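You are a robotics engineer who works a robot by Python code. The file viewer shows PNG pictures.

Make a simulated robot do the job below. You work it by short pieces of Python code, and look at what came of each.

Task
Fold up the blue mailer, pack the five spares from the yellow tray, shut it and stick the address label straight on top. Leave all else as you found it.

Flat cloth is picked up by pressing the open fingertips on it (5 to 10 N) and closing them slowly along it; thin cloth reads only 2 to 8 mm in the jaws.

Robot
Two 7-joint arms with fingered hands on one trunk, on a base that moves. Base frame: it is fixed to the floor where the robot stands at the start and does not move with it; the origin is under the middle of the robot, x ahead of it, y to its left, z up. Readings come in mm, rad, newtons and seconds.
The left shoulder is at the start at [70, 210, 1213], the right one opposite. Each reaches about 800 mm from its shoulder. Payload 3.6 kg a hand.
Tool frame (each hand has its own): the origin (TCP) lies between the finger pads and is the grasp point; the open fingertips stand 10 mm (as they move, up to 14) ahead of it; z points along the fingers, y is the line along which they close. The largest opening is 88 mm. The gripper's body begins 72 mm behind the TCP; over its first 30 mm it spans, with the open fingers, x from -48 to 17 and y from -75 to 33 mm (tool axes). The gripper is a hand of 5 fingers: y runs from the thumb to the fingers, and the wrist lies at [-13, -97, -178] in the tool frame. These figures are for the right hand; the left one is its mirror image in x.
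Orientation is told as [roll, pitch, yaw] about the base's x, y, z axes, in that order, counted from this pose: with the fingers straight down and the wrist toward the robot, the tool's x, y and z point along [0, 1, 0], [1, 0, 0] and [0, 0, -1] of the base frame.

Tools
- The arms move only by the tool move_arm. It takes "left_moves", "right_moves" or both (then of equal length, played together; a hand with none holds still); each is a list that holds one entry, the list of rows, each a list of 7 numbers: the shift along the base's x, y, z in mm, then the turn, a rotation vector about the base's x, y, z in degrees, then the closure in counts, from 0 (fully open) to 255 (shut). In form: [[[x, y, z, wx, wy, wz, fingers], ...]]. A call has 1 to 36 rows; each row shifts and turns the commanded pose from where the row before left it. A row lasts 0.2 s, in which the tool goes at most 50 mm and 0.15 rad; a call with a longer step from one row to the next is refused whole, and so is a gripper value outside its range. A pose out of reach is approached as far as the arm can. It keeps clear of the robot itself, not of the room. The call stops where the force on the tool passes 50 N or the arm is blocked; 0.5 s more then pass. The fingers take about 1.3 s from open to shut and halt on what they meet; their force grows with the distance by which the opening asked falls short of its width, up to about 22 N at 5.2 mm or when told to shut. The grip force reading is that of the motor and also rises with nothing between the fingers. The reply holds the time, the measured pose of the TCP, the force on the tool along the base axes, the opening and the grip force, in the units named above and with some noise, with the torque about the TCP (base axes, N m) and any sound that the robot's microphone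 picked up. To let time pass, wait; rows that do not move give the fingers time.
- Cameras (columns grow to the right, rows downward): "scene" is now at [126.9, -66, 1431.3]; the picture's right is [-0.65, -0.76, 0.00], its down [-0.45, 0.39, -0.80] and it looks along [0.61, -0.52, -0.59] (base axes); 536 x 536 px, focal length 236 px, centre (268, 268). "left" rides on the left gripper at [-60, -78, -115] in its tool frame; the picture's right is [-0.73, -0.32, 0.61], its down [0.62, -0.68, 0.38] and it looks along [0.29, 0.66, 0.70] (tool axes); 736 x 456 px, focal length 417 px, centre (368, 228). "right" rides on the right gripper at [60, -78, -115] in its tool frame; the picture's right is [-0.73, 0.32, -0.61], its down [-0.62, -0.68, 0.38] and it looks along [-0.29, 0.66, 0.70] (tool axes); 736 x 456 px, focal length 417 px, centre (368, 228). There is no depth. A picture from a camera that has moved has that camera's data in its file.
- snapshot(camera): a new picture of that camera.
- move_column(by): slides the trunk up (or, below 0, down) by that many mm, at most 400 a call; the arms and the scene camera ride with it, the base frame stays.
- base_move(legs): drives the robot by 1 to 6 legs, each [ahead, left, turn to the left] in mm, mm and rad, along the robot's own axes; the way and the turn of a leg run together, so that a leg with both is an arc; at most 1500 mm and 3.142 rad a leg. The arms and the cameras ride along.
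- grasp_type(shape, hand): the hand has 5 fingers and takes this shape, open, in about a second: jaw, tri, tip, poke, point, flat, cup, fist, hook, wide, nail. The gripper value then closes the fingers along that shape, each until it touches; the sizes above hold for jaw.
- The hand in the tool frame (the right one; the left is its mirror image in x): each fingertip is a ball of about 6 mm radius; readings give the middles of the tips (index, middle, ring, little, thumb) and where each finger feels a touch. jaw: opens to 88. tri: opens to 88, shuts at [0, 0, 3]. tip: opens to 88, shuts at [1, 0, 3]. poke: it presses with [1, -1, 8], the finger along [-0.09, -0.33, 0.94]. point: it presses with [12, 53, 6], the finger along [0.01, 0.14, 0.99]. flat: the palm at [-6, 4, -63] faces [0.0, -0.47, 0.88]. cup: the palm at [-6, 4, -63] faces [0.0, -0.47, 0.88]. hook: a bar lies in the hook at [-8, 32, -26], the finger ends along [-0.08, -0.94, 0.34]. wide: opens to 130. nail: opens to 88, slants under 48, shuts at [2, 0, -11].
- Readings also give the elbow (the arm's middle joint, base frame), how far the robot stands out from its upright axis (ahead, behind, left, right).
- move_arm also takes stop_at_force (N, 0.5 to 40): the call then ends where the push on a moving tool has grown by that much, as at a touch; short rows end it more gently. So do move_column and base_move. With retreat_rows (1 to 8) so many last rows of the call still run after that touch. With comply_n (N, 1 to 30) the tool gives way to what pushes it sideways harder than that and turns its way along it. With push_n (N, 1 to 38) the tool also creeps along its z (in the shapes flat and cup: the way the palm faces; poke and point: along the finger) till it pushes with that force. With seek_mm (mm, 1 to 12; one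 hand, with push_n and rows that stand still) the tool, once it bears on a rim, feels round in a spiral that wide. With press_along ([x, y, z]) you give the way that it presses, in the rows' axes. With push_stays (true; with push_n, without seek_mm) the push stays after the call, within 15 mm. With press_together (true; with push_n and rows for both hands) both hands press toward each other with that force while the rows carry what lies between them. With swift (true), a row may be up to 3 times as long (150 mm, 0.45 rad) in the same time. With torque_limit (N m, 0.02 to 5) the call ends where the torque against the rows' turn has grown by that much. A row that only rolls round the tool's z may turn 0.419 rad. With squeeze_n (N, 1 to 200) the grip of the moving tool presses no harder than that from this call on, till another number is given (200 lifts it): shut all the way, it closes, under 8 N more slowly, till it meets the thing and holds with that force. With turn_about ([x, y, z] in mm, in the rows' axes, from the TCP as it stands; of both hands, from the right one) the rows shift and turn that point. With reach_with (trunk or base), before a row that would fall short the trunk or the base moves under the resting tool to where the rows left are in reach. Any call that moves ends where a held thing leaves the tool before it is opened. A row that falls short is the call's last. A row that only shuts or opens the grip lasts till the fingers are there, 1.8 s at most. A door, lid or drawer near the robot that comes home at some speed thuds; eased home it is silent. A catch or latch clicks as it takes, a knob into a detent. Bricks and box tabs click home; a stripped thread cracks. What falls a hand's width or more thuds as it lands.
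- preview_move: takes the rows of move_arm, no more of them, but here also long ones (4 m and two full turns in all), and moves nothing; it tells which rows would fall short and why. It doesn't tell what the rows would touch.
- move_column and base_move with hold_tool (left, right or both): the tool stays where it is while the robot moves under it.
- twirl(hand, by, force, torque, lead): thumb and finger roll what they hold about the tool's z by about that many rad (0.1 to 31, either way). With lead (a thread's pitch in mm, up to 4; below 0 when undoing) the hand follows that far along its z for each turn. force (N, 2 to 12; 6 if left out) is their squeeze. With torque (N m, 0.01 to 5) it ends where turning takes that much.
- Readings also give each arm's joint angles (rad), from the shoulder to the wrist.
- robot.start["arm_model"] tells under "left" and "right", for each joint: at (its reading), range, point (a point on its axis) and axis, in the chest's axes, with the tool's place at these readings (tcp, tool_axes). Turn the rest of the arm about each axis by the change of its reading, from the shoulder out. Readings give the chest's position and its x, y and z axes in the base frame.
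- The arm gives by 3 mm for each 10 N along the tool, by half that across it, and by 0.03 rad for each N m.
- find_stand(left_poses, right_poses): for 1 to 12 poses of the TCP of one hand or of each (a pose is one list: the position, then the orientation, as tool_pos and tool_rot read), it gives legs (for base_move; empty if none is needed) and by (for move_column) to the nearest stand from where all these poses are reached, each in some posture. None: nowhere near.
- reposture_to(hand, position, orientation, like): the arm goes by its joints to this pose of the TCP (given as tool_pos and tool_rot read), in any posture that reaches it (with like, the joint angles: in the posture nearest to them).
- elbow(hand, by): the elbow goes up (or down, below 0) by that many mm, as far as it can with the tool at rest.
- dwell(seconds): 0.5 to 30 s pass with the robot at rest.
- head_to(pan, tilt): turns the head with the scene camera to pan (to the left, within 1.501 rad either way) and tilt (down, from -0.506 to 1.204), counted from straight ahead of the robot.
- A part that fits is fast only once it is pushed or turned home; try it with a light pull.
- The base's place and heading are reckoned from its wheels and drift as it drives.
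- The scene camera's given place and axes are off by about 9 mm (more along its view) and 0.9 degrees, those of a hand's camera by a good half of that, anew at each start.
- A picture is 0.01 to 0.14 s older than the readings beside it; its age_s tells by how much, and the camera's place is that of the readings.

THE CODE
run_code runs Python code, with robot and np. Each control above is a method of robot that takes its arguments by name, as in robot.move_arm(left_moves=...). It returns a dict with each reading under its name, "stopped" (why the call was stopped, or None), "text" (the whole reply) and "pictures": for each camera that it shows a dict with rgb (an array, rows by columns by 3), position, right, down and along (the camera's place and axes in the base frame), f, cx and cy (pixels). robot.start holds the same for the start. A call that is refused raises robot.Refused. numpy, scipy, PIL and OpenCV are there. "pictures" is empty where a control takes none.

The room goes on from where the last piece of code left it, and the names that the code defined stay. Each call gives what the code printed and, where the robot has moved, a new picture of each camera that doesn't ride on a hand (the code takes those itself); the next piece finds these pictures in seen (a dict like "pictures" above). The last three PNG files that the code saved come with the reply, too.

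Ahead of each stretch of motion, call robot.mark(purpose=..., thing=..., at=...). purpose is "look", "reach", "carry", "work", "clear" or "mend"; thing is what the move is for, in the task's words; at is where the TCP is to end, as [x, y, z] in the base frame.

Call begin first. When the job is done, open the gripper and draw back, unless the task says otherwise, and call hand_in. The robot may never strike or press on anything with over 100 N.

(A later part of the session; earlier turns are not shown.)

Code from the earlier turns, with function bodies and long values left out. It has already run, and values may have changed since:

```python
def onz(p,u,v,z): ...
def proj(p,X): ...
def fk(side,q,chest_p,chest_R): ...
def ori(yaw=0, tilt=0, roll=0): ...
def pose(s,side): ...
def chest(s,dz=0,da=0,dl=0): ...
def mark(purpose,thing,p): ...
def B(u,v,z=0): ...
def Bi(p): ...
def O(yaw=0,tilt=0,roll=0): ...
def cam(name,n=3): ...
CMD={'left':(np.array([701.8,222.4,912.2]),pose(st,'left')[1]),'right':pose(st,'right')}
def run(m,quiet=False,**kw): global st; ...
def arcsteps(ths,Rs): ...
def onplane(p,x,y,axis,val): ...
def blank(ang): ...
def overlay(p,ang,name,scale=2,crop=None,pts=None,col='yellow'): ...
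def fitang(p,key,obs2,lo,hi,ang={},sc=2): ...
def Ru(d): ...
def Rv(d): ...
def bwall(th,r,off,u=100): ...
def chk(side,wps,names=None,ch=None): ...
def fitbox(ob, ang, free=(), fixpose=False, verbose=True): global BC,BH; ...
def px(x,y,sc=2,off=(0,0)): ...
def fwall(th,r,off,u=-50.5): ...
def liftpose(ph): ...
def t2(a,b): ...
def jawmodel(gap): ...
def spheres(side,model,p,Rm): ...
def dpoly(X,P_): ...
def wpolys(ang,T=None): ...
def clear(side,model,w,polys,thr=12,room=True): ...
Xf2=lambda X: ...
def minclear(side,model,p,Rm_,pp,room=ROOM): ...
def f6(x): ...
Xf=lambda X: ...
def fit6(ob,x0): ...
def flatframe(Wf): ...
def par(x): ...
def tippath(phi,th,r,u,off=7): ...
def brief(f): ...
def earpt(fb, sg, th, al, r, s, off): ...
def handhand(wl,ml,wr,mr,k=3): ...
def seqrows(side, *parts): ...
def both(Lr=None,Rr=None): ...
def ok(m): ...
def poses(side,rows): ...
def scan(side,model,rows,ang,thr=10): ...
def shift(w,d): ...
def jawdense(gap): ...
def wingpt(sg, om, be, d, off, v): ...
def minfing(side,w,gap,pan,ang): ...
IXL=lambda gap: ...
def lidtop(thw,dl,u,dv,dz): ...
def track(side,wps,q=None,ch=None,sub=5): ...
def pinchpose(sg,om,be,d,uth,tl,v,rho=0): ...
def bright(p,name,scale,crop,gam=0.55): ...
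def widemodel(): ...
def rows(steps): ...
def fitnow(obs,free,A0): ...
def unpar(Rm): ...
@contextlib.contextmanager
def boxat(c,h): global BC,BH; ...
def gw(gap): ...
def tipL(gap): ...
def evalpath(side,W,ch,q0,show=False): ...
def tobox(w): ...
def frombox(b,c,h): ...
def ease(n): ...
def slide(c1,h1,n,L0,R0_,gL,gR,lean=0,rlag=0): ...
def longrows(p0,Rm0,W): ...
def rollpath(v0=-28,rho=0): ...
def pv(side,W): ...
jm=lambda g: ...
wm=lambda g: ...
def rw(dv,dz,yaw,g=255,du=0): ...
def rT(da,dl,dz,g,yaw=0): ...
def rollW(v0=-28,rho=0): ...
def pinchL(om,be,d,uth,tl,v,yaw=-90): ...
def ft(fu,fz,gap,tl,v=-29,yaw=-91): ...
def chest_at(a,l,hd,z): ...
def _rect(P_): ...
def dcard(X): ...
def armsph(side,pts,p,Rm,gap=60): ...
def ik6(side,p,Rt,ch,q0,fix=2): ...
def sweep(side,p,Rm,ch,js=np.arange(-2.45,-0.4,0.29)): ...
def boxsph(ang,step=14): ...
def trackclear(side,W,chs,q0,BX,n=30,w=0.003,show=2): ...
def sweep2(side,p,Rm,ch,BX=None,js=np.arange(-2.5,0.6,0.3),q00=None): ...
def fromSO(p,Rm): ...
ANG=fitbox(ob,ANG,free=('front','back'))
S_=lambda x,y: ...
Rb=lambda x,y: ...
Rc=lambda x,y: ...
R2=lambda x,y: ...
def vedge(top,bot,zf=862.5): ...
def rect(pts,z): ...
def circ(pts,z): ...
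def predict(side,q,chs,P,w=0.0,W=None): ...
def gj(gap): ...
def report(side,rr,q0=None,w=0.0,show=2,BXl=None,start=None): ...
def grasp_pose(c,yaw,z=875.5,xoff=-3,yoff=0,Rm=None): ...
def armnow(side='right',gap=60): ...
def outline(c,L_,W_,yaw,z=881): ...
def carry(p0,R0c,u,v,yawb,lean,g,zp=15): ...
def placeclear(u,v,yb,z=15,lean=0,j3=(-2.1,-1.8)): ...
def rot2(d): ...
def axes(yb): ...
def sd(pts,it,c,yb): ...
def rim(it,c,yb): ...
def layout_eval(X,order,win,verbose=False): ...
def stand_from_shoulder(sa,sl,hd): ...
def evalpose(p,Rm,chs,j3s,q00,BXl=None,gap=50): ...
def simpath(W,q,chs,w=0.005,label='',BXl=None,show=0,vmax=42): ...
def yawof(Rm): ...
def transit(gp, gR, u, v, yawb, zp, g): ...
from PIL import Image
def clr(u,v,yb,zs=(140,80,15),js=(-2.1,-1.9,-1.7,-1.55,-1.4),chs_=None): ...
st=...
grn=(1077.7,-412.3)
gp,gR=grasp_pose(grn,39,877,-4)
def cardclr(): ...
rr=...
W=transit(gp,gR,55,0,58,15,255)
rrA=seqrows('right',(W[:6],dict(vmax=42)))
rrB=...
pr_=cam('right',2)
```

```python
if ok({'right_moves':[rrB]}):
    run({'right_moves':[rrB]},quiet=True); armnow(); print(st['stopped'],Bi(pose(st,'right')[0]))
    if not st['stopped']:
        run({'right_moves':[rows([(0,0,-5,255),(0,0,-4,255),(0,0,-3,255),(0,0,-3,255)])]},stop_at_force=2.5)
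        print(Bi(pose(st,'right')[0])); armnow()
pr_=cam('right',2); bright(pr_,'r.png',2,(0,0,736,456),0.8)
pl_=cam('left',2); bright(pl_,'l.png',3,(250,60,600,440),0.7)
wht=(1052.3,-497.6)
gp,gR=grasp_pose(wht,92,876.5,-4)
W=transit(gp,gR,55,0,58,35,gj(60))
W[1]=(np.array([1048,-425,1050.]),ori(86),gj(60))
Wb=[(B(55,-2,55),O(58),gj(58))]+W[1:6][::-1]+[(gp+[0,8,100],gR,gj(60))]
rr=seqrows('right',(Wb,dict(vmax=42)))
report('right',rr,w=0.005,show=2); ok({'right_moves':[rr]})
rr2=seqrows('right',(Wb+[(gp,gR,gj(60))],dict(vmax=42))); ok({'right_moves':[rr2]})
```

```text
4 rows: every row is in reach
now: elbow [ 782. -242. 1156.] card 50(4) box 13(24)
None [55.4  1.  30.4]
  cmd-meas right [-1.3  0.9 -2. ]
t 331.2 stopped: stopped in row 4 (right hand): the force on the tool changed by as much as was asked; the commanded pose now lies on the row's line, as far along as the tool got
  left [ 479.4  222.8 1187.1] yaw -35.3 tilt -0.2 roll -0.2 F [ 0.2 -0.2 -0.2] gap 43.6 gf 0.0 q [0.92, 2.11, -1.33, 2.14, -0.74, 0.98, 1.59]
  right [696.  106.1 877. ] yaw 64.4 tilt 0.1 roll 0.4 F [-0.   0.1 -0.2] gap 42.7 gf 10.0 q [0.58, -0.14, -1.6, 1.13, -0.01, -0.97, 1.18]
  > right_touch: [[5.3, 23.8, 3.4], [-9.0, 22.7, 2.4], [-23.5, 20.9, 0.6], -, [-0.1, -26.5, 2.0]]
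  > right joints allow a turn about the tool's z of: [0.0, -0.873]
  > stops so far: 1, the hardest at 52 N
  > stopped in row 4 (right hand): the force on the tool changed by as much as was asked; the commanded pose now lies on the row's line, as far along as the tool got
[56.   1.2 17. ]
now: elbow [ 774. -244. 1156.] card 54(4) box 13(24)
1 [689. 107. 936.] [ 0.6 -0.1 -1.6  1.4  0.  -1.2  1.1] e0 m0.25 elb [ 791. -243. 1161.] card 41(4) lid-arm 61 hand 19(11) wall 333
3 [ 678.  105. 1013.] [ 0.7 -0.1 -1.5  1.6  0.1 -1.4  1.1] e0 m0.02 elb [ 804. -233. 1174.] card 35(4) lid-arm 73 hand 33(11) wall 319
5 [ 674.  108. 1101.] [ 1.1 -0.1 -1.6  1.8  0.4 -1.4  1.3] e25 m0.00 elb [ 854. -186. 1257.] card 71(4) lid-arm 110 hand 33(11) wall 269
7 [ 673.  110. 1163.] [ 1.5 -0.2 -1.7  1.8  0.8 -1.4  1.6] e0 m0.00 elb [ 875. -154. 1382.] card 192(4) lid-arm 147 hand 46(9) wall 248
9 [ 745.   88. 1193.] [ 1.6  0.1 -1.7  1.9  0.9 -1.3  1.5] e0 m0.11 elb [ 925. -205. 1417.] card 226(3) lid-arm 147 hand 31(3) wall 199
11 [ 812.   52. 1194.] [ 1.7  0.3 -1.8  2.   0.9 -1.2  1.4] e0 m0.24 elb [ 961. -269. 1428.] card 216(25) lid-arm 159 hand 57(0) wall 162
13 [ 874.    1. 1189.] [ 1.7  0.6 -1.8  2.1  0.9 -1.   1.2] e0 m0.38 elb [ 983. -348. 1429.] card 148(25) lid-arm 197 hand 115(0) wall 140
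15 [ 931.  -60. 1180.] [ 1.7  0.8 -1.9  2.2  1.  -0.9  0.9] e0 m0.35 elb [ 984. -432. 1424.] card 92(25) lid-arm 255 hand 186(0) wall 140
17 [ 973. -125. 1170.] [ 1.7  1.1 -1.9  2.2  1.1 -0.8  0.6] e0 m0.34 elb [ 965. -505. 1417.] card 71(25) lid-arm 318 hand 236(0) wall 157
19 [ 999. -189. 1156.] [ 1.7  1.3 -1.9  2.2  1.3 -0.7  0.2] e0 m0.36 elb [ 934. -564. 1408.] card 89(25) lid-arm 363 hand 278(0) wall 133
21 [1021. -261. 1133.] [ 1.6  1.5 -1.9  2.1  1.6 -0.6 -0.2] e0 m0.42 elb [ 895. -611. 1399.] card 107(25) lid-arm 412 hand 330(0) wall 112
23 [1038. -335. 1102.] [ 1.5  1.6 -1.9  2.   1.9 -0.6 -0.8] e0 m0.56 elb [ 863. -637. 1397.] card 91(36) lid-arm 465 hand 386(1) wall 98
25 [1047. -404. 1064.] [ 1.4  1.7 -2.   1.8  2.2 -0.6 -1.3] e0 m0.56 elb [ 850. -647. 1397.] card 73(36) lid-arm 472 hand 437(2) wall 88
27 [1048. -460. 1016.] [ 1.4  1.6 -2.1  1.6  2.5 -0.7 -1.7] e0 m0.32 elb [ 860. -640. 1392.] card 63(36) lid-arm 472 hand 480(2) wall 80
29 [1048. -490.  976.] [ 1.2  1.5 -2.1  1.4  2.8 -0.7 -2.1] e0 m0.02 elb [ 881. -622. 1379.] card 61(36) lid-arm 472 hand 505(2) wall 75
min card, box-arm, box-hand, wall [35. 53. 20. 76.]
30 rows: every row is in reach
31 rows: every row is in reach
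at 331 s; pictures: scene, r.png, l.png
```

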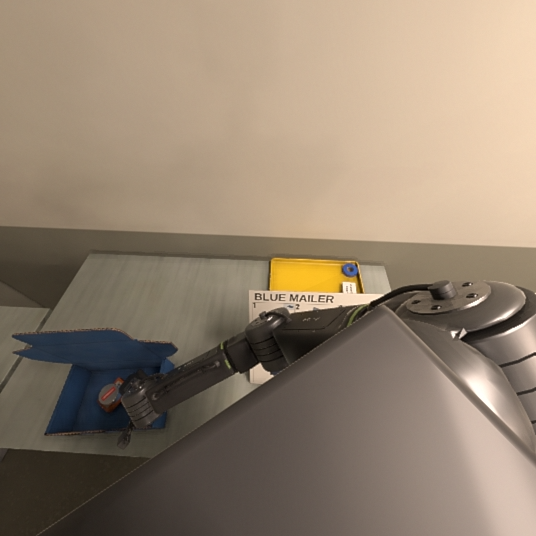

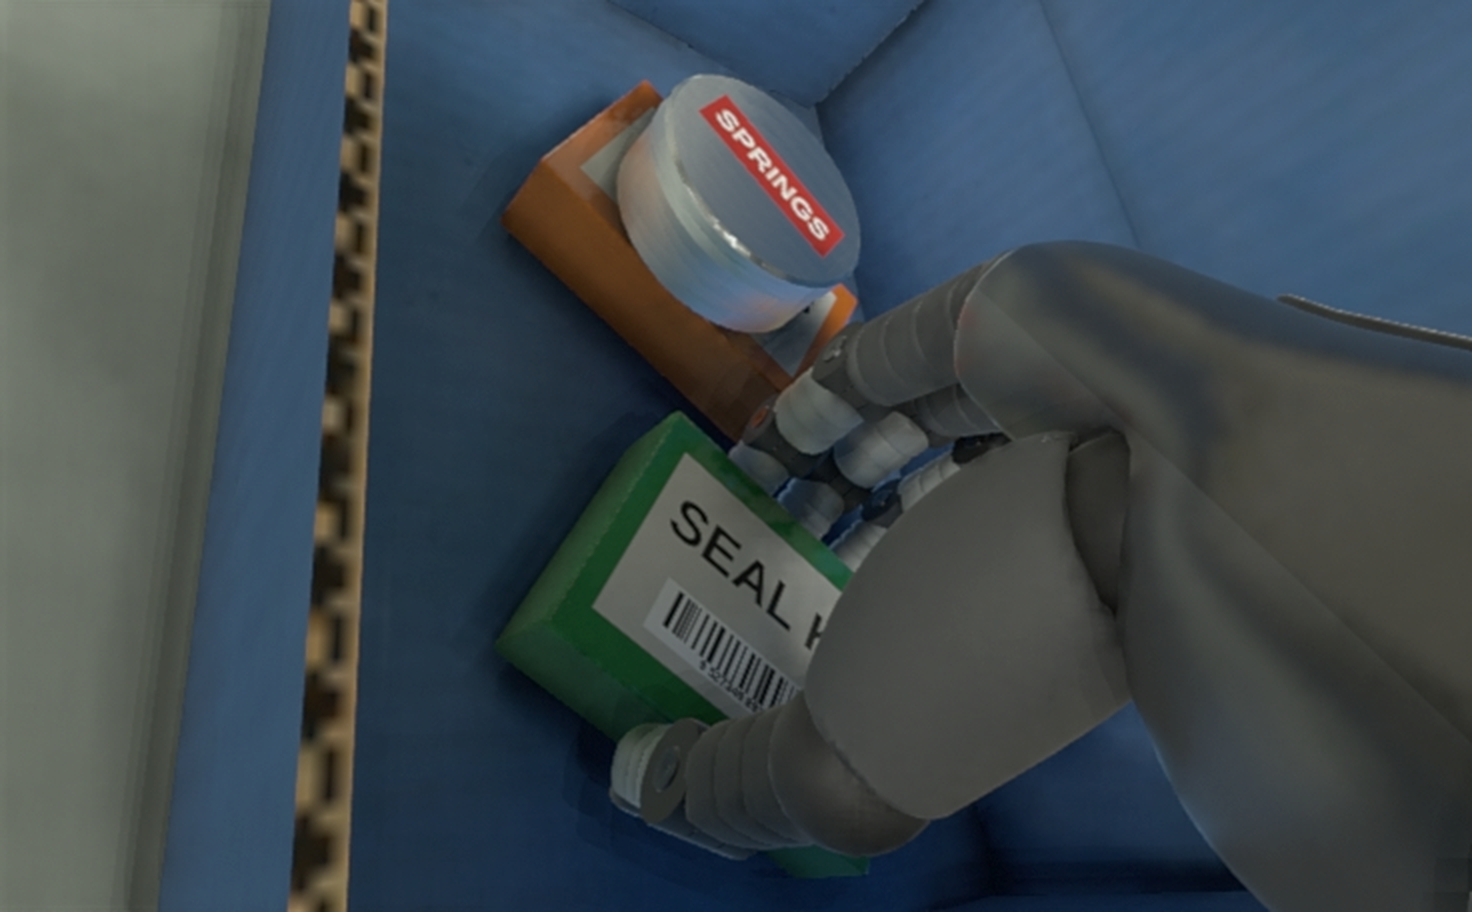

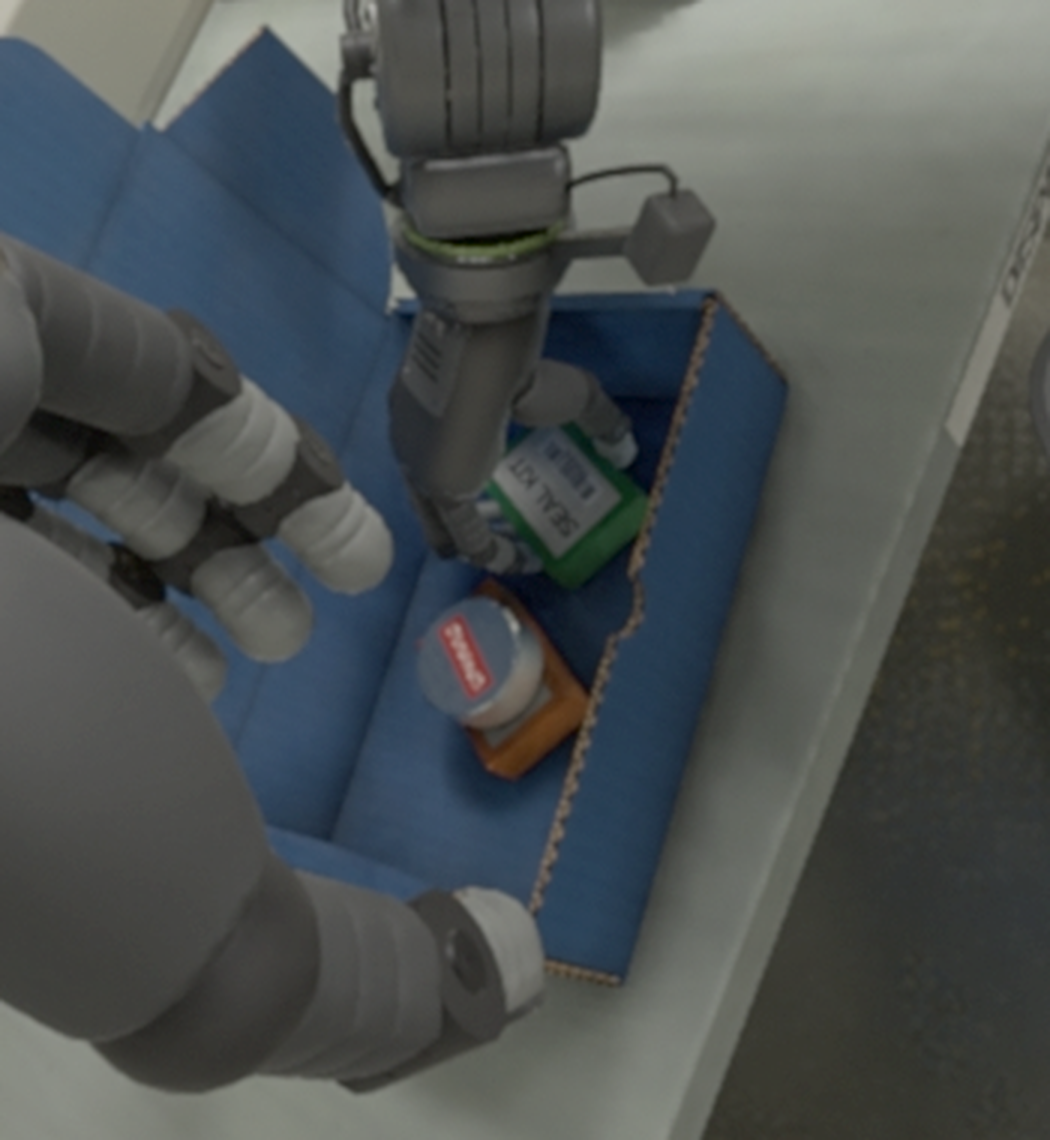

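```python
mark('clear','spare: SEAL KIT box',B(55,-16,140))
run({'right_moves':[rows([(0,0,0.5,gj(56))])]},quiet=True)
Wb[0]=(B(56,-1,55),O(58),gj(56))
rr=seqrows('right',(Wb,dict(vmax=42)))
if ok({'right_moves':[rr]}):
    mark('reach','spare: PLUNGERS box',gp)
    run({'right_moves':[rr]}); armnow()
    CMD['right']=(pose(st,'right')[0],CMD['right'][1])
    chs=chest(st)
    for z in (100,50,22,0):
        o=sweep2('right',gp+[0,0,z],gR,chs,None,js=np.arange(-2.0,-0.5,0.15),q00=np.array(st['right_joint angles'])+[-0.6,0,0.8,0,0,0,0])
        print(z,' | '.join('%.2f:c%d j5 %.2f'%(x[0][2],x[1],x[0][4]) for x in o))
pr_=cam('right',3); overlay(pr_,None,'r.png',2,None,outline(wht,65,45,87)+[gp+gR@np.array([x,y,3]) for x,y in [(5,36),(-9,36),(-23,36),(0,-36)]])
pl_=cam('left',2); bright(pl_,'l.png',3,(250,60,600,440),0.7)
```

```text
30 rows: every row is in reach
  cmd-meas right [-2.2  1.2 -3.7]
t 339.1 stopped: None
  left [ 479.4  220.4 1187.7] yaw -35.3 tilt -0.3 roll -0.2 F [ 1.1 -0.1  0. ] gap 43.6 gf 0.0 q [0.92, 2.11, -1.33, 2.13, -0.74, 0.98, 1.59]
  right [1050.5 -490.9  980.2] yaw 91.7 tilt -0.0 roll -0.2 F [-1.5  0.2 -0.2] gap 59.2 gf 0.0 q [1.43, 1.54, -2.33, 1.4, 2.8, -0.72, -2.04]
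  > right joints allow a turn about the tool's z of: [1.047, -1.92]
  > stops so far: 1, the hardest at 52 N
now: elbow [ 879. -631. 1381.] card 63(36) box 473(0)
100 -2.00:c61 j5 2.81 | -1.85:c61 j5 2.80 | -1.70:c61 j5 2.79 | -1.55:c61 j5 2.77 | -1.40:c61 j5 2.76 | -1.25:c61 j5 2.75 | -1.10:c61 j5 2.74 | -0.95:c61 j5 2.72 | -0.80:c61 j5 2.70 | -0.65:c61 j5 2.68
50 -1.40:c55 j5 2.83 | -1.25:c55 j5 2.77 | -1.10:c55 j5 2.71 | -0.95:c55 j5 2.65 | -0.80:c55 j5 2.58 | -0.65:c52 j5 2.49
22 -1.40:c52 j5 2.86 | -1.25:c50 j5 2.78 | -1.10:c46 j5 2.70 | -0.95:c41 j5 2.61 | -0.80:c37 j5 2.52 | -0.65:c31 j5 2.42
0 -1.25:c37 j5 2.78 | -1.10:c31 j5 2.69 | -0.95:c25 j5 2.59 | -0.80:c19 j5 2.48 | -0.65:c11 j5 2.37
at 339 s; pictures: scene, r.png, l.png
```

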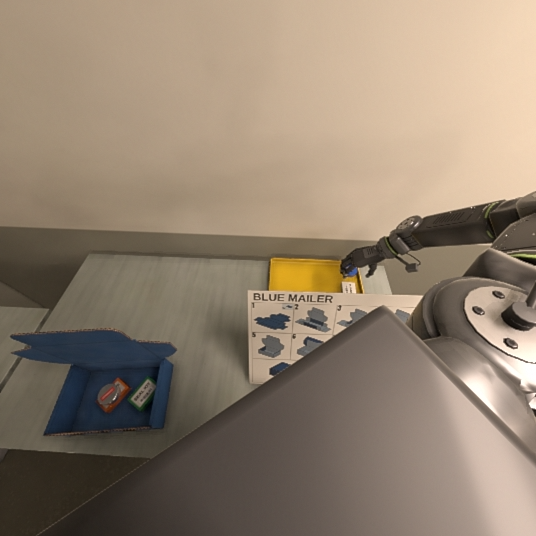

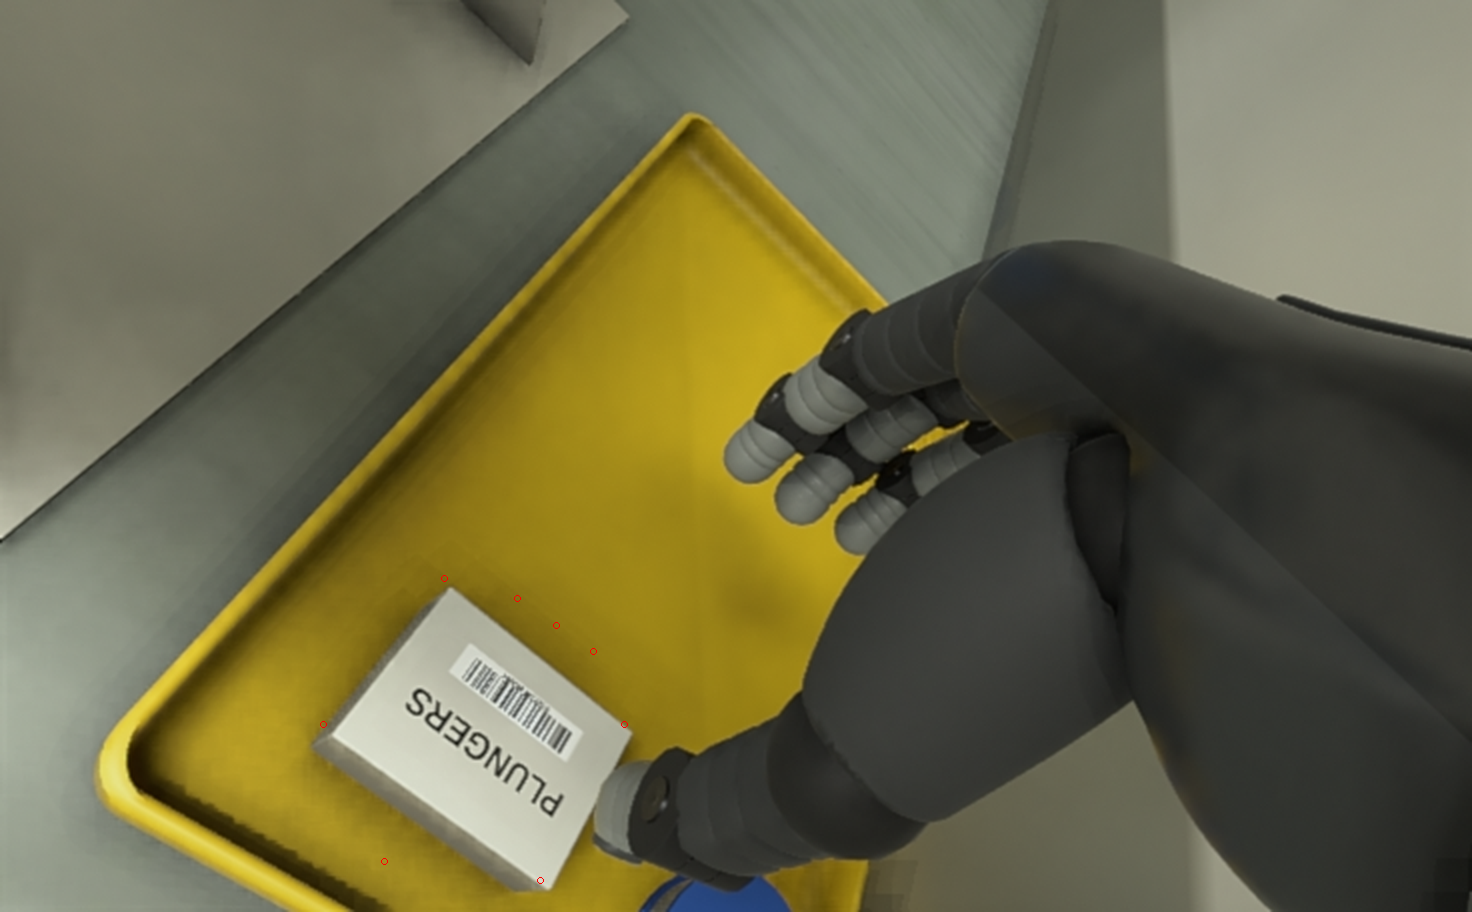

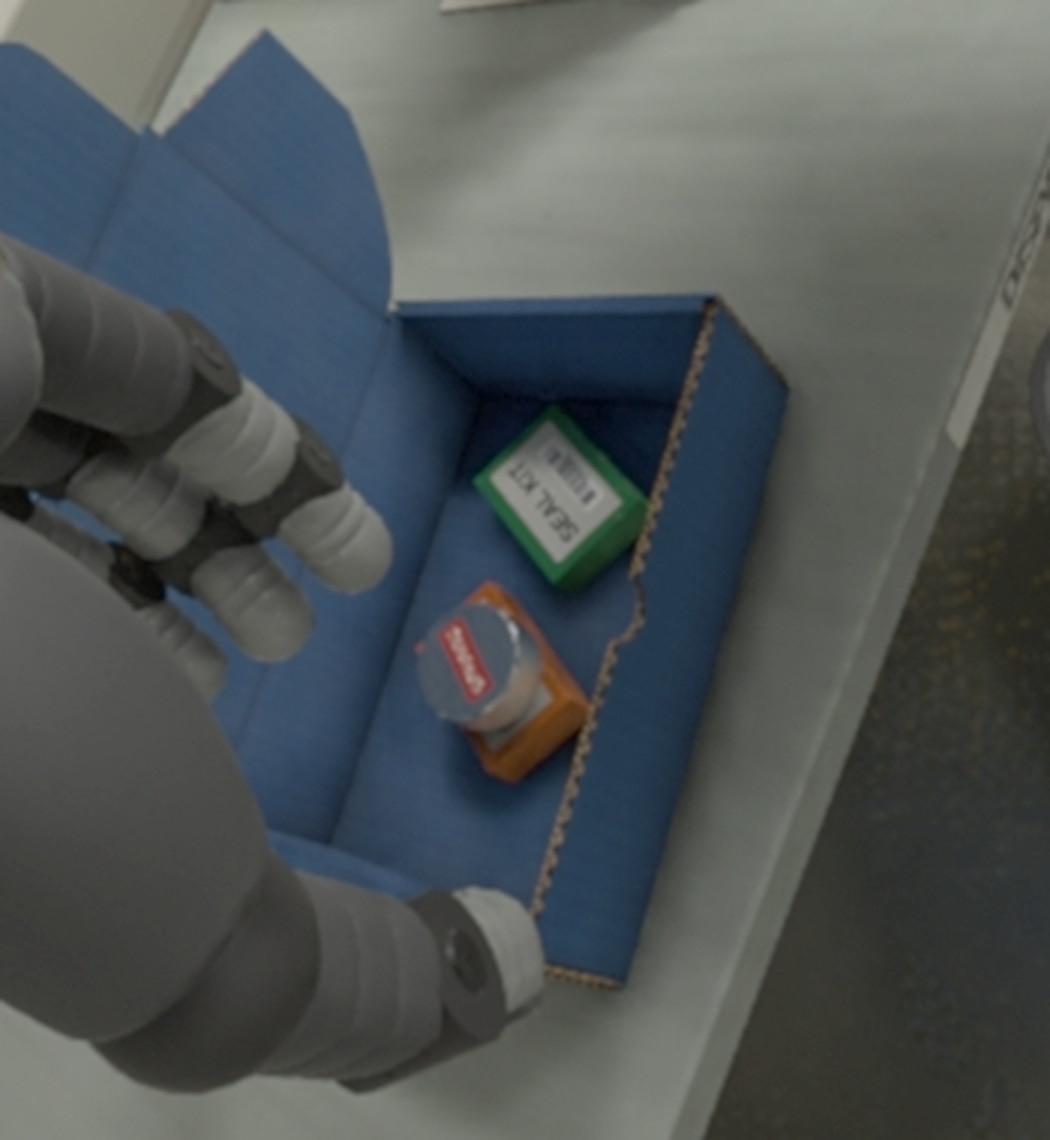

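```python
Pb=onz(pr_,*px(314,746),862.5); h=min((np.linalg.norm(proj(pr_,Pb+[0,0,h])*2-[335,735]),h) for h in np.arange(10,25,0.25)); print(Pb,h)
C=np.array([onz(pr_,*px(x,y),862.5+h[1]) for x,y in [(450,588),(632,733),(550,889),(335,735)]]); print(C,C.mean(0),[np.linalg.norm(C[i]-C[i-1]) for i in range(4)],np.degrees(np.arctan2(*(C[0]-C[3]+C[1]-C[2])[:2][::-1])))
print('rim inner',[onz(pr_,*px(x,y),888) for x,y in [(150,797),(250,853),(345,908)]])
print('rim outer',[onz(pr_,*px(x,y),886) for x,y in [(130,822),(280,908)]])
print('floor edge',[onz(pr_,*px(x,y),863) for x,y in [(190,790),(300,855)]])
pr_white=pr_
```

```text
[1022.2 -518.8  862.5] (np.float64(0.2140725867272605), np.float64(18.5))
[[1023.7 -474.6  881. ]
 [1089.1 -477.5  881. ]
 [1086.9 -522.1  881. ]
 [1022.2 -518.9  881. ]] [1055.5 -498.3  881. ] [np.float64(44.33594251933176), np.float64(65.41590348567294), np.float64(44.61581167708343), np.float64(64.81142035721788)] 87.64407426660313
rim inner [array([ 999.9, -547. ,  888. ]), array([1021.5, -546.8,  888. ]), array([1043.9, -546.9,  888. ])]
rim outer [array([1000.1, -551.7,  886. ]), array([1033.1, -552. ,  886. ])]
floor edge [array([1006.1, -539.3,  863. ]), array([1034.4, -539.5,  863. ])]
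at 339 s; pictures: none, as the robot has not moved
```

```python
wht=(1055.5,-498.3)
gp,gR=grasp_pose(wht,93,876.5,-3,-0.5)
rr=seqrows('right',([(gp+[0,0,55],gR,gj(57)),(gp+[0,0,20],gR,gj(57))],dict(n=4)))
if ok({'right_moves':[rr]}):
    run({'right_moves':[rr]}); armnow()
pr_=cam('right',3); overlay(pr_,None,'r.png',2,None,outline(wht,65,44.5,87.6)+[gp+gR@np.array([x,y,3]) for x,y in [(5,34.5),(-9,34.5),(-23,34.5),(0,-34.5)]])
```

```text
4 rows: every row is in reach
  cmd-meas right [ 1.6 -0.   1.5]
t 340.7 stopped: None
  left [ 479.1  221.1 1188.5] yaw -35.3 tilt -0.3 roll -0.2 F [-0.2  0.2 -0.7] gap 43.6 gf 0.0 q [0.92, 2.11, -1.33, 2.13, -0.74, 0.99, 1.59]
  right [1050.9 -497.9  895. ] yaw 92.6 tilt 0.1 roll -0.1 F [ 0.2  0.6 -0.5] gap 57.6 gf 0.1 q [0.4, 1.3, -1.36, 1.07, 2.83, -0.79, -2.19]
  > right joints allow a turn about the tool's z of: [1.396, -1.571]
  > stops so far: 1, the hardest at 52 N
now: elbow [ 889. -601. 1304.] card 51(7) box 471(0)
at 341 s; pictures: scene, r.png
```

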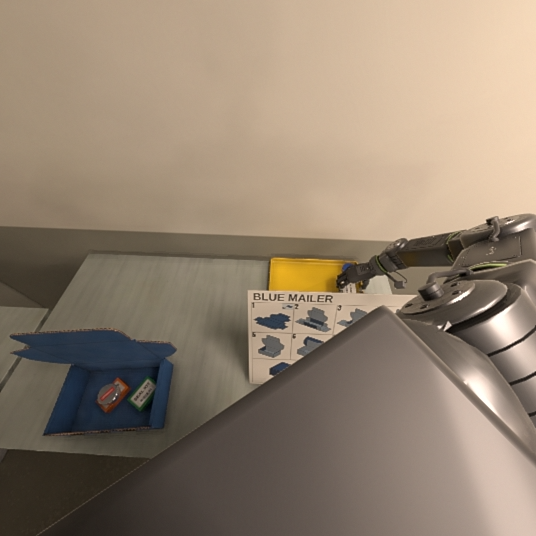

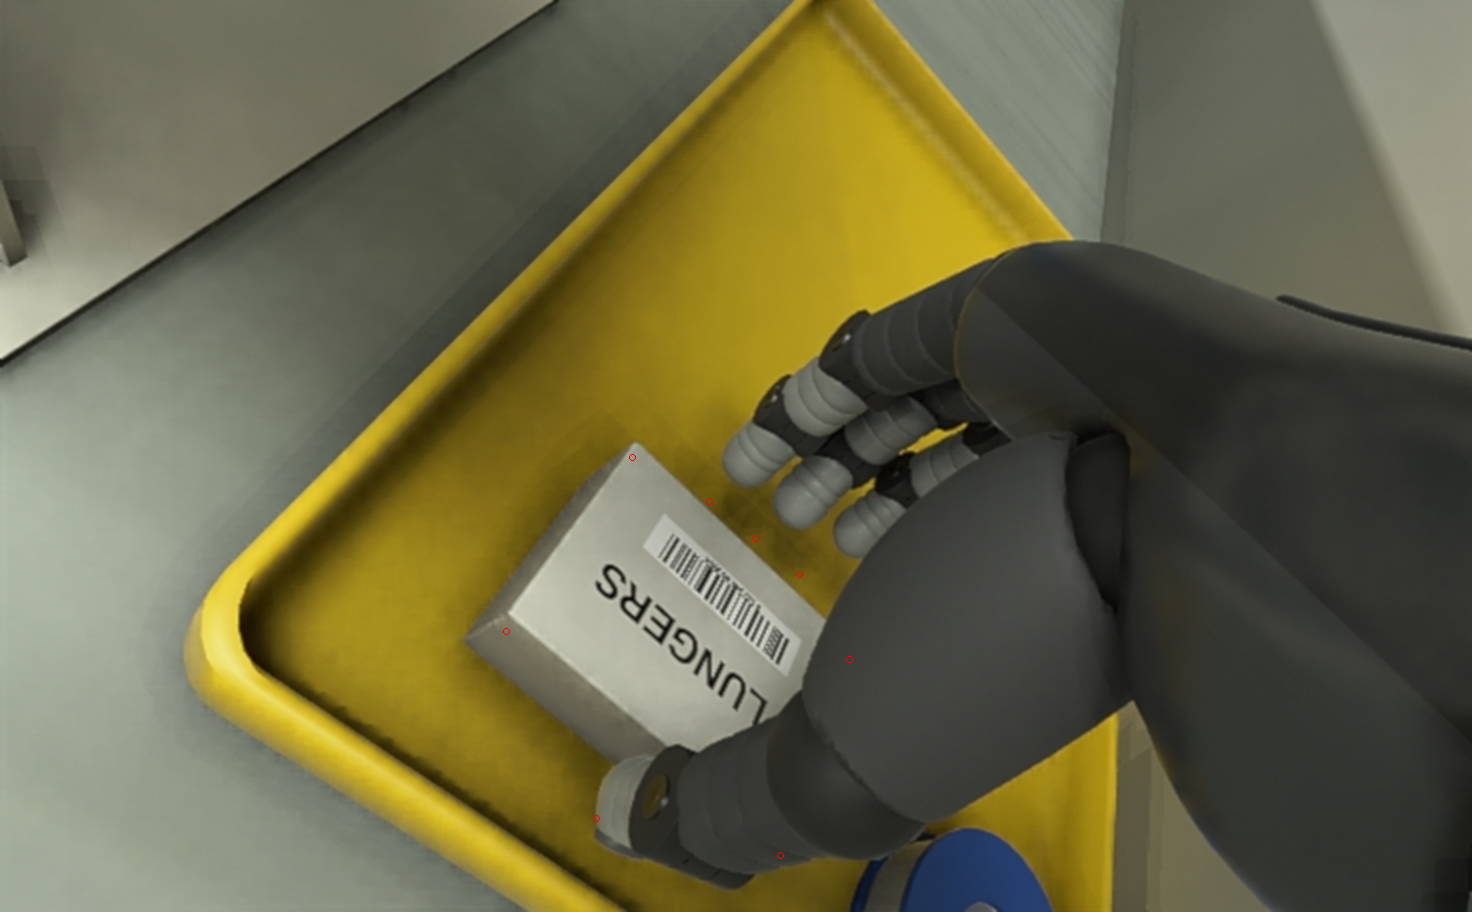

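```python
c1=onz(pr_,*px(636,443),881); c2=onz(pr_,*px(512,614),881); print(c1,c2,onz(pr_,*px(465,638),862.5),onz(pr_,*px(810,602),881),onz(pr_,*px(660,742),881))
dlt=((c1-C[0])+(c2-C[3]))[:2]/2; print(dlt)
wht=tuple(np.array([1055.5,-498.3])+dlt*0.8)
CMD['right']=(pose(st,'right')[0],CMD['right'][1])
gp,gR=grasp_pose(wht,93,876.5,-3,0)
rr=seqrows('right',([(gp*[1,1,0]+[0,0,890],gR,gj(57)),(gp,gR,gj(57))],dict(n=3)))
if ok({'right_moves':[rr]}):
    run({'right_moves':[rr]},stop_at_force=4,quiet=True); print(st['stopped'],pose(st,'right')[0],gp); armnow()
    if not st['stopped']:
        run({'right_moves':[[rT(0,0,0,255)]]},squeeze_n=10); print(st['right_fingertips'])
pr_=cam('right',3); Image.fromarray(pr_['rgb']).resize((1472,912),Image.BICUBIC).save('r.png')
```

```text
[1022.9 -471.2  881. ] [1021.3 -516.1  881. ] [1020.6 -516.2  862.5] [1074.3 -472.6  881. ] [1055.5 -518.4  881. ]
[-0.9  3.1]
3 rows: every row is in reach
None [1051.  -495.8  876.4] [1051.8 -496.   876.5]
now: elbow [ 884. -593. 1282.] card 38(6) box 474(0)
  cmd-meas right [ 0.9 -0.3  0. ]
t 344.1 stopped: None
  left [ 479.1  221.4 1188.4] yaw -35.3 tilt -0.3 roll -0.2 F [-0.1 -0.6  0. ] gap 43.6 gf 0.0 q [0.92, 2.11, -1.33, 2.13, -0.74, 0.98, 1.59]
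  right [1050.9 -495.7  876.5] yaw 92.6 tilt -0.1 roll -0.2 F [-0.4 -0.4  0.1] gap 39.2 gf 9.7 q [0.34, 1.22, -1.26, 0.97, 2.78, -0.82, -2.19]
  > left_mean force: [0.28, -0.26, -0.23]
  > right_mean force: [0.2, 0.09, 0.21]
  > right_touch: [[6.5, 21.7, 2.8], [-9.0, 20.8, 2.6], [-22.6, 19.6, -0.7], -, [0.0, -24.8, 3.2]]
  > right joints allow a turn about the tool's z of: [1.396, -1.396]
  > stops so far: 1, the hardest at 52 N
[[4.9, 26.0, 3.4], [-9.1, 25.1, 3.3], [-22.8, 22.8, 0.6], [-36.3, 31.5, -9.7], [1.0, -27.8, 2.7]]
at 344 s; pictures: scene, r.png
```

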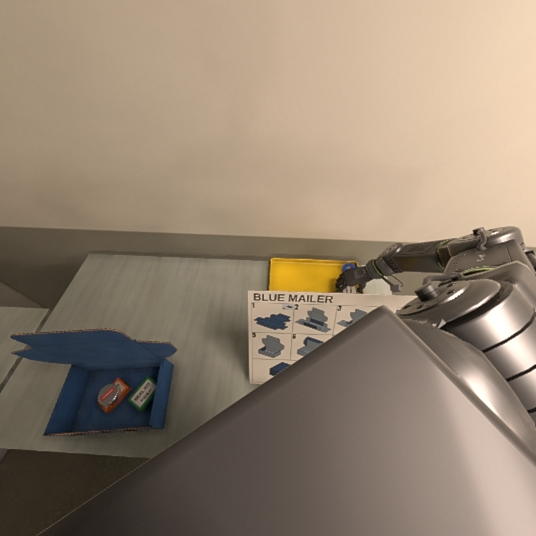

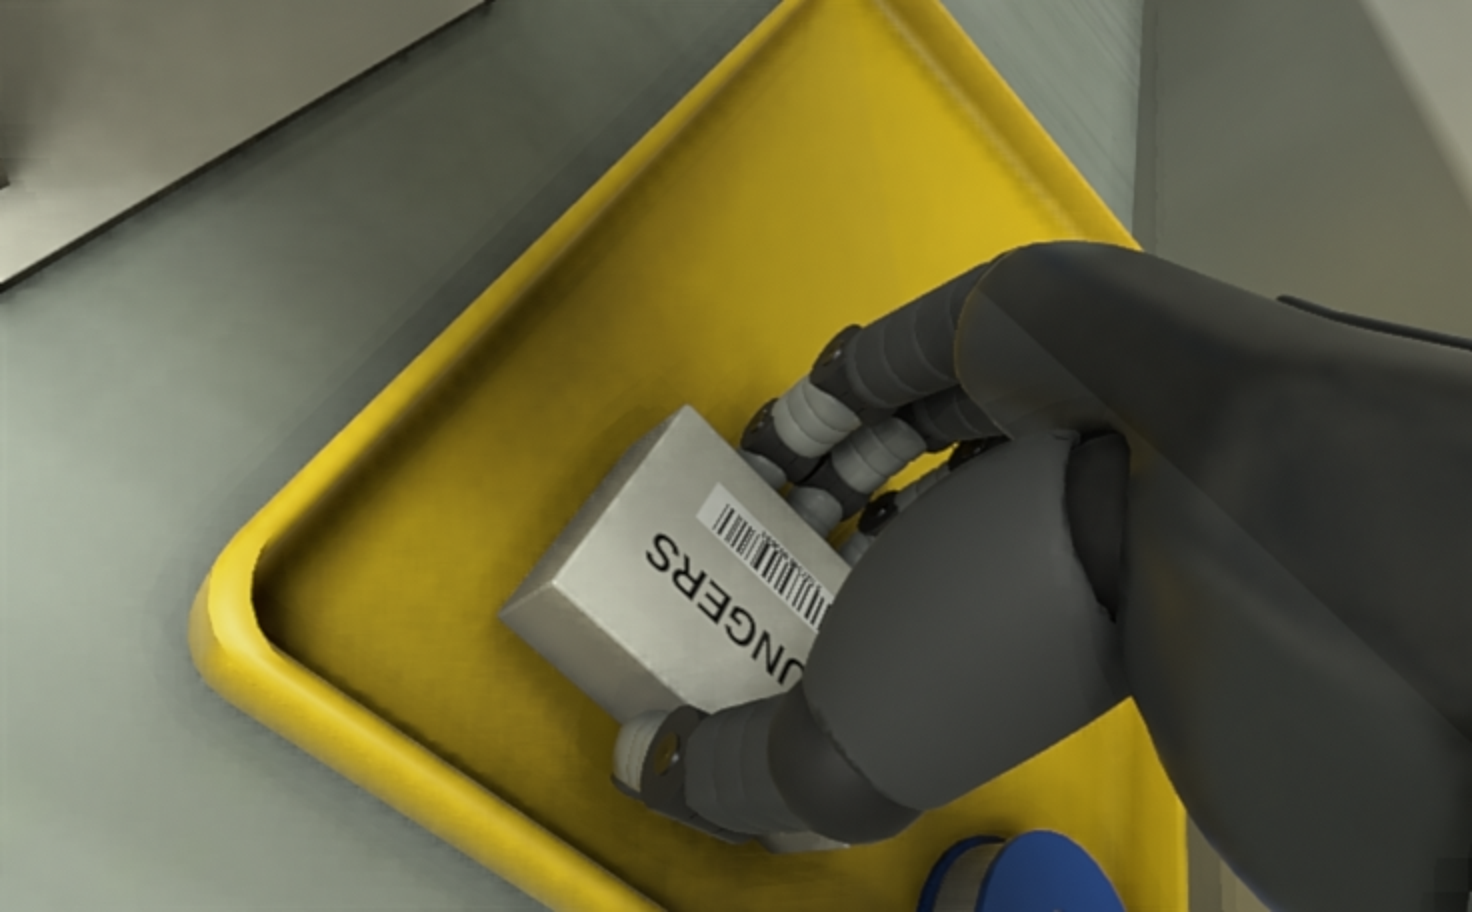

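```python
pr_white2=pr_
W=transit(gp,gR,56,1,58,35,255)
W[1]=(np.array([1050,-430,1050.]),ori(84),255)
Wc=W[:6]+[(B(56,-2,80),O(58),255),(B(56,1,46),O(58),255)]
rrA=seqrows('right',(Wc,dict(vmax=42)))
for w in (0,0.005): report('right',rrA,w=w,show=2 if w==0 else 0)
ok({'right_moves':[rrA]})
```

```text
1 [1052. -495.  937.] [ 0.4  1.4 -1.3  1.2  2.7 -0.8 -2.1] e0 m0.11 elb [ 880. -620. 1337.] card 60(36) lid-arm 474 hand 525(16) wall 71
3 [1051. -461. 1014.] [ 0.4  1.6 -1.2  1.6  2.6 -0.6 -1.8] e0 m0.23 elb [ 867. -640. 1397.] card 63(36) lid-arm 474 hand 497(16) wall 81
5 [1049. -411. 1066.] [ 0.5  1.7 -1.1  1.8  2.4 -0.6 -1.3] e0 m0.50 elb [ 861. -644. 1421.] card 73(36) lid-arm 474 hand 458(2) wall 87
7 [1039. -343. 1104.] [ 0.4  1.7 -0.9  2.   1.9 -0.6 -0.8] e0 m0.54 elb [ 867. -640. 1416.] card 92(36) lid-arm 472 hand 405(2) wall 97
9 [1021. -265. 1135.] [ 0.5  1.5 -0.8  2.1  1.5 -0.8 -0.2] e0 m0.41 elb [ 888. -620. 1372.] card 110(36) lid-arm 415 hand 347(2) wall 114
11 [ 998. -187. 1157.] [ 0.7  1.2 -0.8  2.2  1.2 -1.   0.1] e0 m0.36 elb [ 918. -568. 1315.] card 94(13) lid-arm 361 hand 288(0) wall 136
13 [ 971. -120. 1170.] [ 0.8  0.9 -0.8  2.2  1.  -1.2  0.3] e0 m0.18 elb [ 940. -501. 1279.] card 90(25) lid-arm 314 hand 237(0) wall 164
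15 [ 926.  -54. 1181.] [ 0.9  0.7 -0.9  2.1  0.8 -1.4  0.5] e0 m0.00 elb [ 949. -421. 1258.] card 75(4) lid-arm 250 hand 186(0) wall 175
17 [ 867.    8. 1189.] [ 1.1  0.5 -1.2  2.1  0.8 -1.4  0.9] e3 m0.00 elb [ 963. -345. 1295.] card 115(4) lid-arm 191 hand 108(0) wall 161
19 [ 803.   58. 1194.] [ 1.4  0.3 -1.5  2.   0.8 -1.4  1.2] e2 m0.00 elb [ 953. -267. 1343.] card 159(4) lid-arm 156 hand 46(0) wall 171
21 [ 729.   93. 1189.] [ 1.5  0.  -1.6  1.9  0.8 -1.4  1.4] e1 m0.00 elb [ 915. -199. 1379.] card 189(4) lid-arm 147 hand 36(6) wall 208
23 [ 672.  110. 1155.] [ 1.5 -0.2 -1.7  1.8  0.8 -1.4  1.6] e0 m0.00 elb [ 873. -158. 1373.] card 183(4) lid-arm 141 hand 58(9) wall 251
25 [ 674.  107. 1081.] [ 1.4 -0.2 -1.9  1.7  0.7 -1.3  1.6] e0 m0.10 elb [ 866. -161. 1334.] card 145(4) lid-arm 94 hand 42(11) wall 258
27 [680. 104. 993.] [ 1.2 -0.2 -2.   1.5  0.5 -1.2  1.7] e0 m0.19 elb [ 849. -167. 1287.] card 102(4) lid-arm 71 hand 40(19) wall 274
29 [695. 106. 924.] [ 1.1 -0.2 -2.1  1.3  0.4 -1.   1.7] e0 m0.17 elb [ 830. -175. 1251.] card 74(4) lid-arm 56 hand 27(11) wall 294
30 [696. 106. 906.] [ 1.  -0.2 -2.1  1.2  0.4 -1.   1.7] e0 m0.15 elb [ 822. -177. 1242.] card 70(4) lid-arm 55 hand 25(11) wall 302
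min card, box-arm, box-hand, wall [53. 55. 25. 71.]
min card, box-arm, box-hand, wall [51. 54. 25. 71.]
31 rows: every row is in reach
at 344 s; pictures: scene
```

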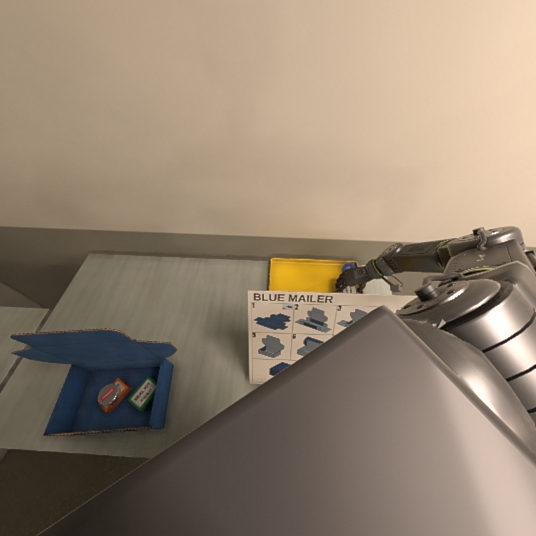

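```python
CMD['right']=(pose(st,'right')[0],CMD['right'][1])
rrA=seqrows('right',(Wc,dict(vmax=42)))
mark('carry','spare: PLUNGERS box',B(56,1,33))
run({'right_moves':[rrA]}); armnow(); print(Bi(pose(st,'right')[0]))
if not st['stopped'] and 30<st['right_finger_gap']:
    d=np.array([56,1,0])-Bi(pose(st,'right')[0])*[1,1,0]
    run({'right_moves':[rows([(d[0],d[1],-5,255),(0,0,-4,255),(0,0,-3,255),(0,0,-3,255),(0,0,-3,255)])]},stop_at_force=2.5)
    print(Bi(pose(st,'right')[0]))
pr_=cam('right',2); bright(pr_,'r.png',2,(0,0,736,456),0.8)
pl_=cam('left',2); bright(pl_,'l.png',3,(250,60,600,440),0.7)
```

```text
cmd-meas right [ 0.5 -3.5  0.4]
t 351.0 stopped: None
  left [ 479.7  222.  1187.8] yaw -35.3 tilt -0.2 roll -0.2 F [-0.5  0.1 -0.5] gap 43.6 gf 0.1 q [0.93, 2.11, -1.34, 2.14, -0.75, 0.99, 1.6]
  right [695.2 109.6 905.6] yaw 64.2 tilt 0.2 roll -0.1 F [ 0.1  0.2 -1.3] gap 39.2 gf 10.3 q [0.63, -0.13, -1.62, 1.24, 0.04, -1.06, 1.19]
  > right_touch: [[5.4, 21.7, 2.6], [-9.1, 21.8, 3.7], [-22.7, 18.6, 0.3], -, [-0.8, -23.7, 2.6]]
  > right joints allow a turn about the tool's z of: [0.175, -0.873]
  > stops so far: 1, the hardest at 52 N
now: elbow [ 788. -238. 1166.] card 46(4) box 16(23)
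[52.4  0.9 45.6]
  cmd-meas right [-1.4 -4.1 -5.3]
t 352.7 stopped: stopped in row 5 (right hand): the force on the tool changed by as much as was asked; the commanded pose now lies on the row's line, as far along as the tool got
  left [ 479.8  222.4 1187.6] yaw -35.3 tilt -0.2 roll -0.3 F [ 0.5  0.4 -0.2] gap 43.6 gf 0.1 q [0.93, 2.11, -1.34, 2.14, -0.75, 0.99, 1.6]
  right [697.6 106.7 893.3] yaw 64.2 tilt 0.1 roll -0.2 F [-0.6  0.3 -0.8] gap 39.3 gf 10.5 q [0.61, -0.12, -1.62, 1.21, 0.02, -1.03, 1.2]
  > right_touch: [[3.7, 22.0, 2.8], [-9.7, 20.8, 2.7], [-22.4, 18.9, -0.7], -, [0.7, -24.0, 1.9]]
  > right joints allow a turn about the tool's z of: [0.175, -0.873]
  > stops so far: 1, the hardest at 52 N
  > stopped in row 5 (right hand): the force on the tool changed by as much as was asked; the commanded pose now lies on the row's line, as far along as the tool got
[55.6  2.9 33.3]
at 353 s; pictures: scene, r.png, l.png
```

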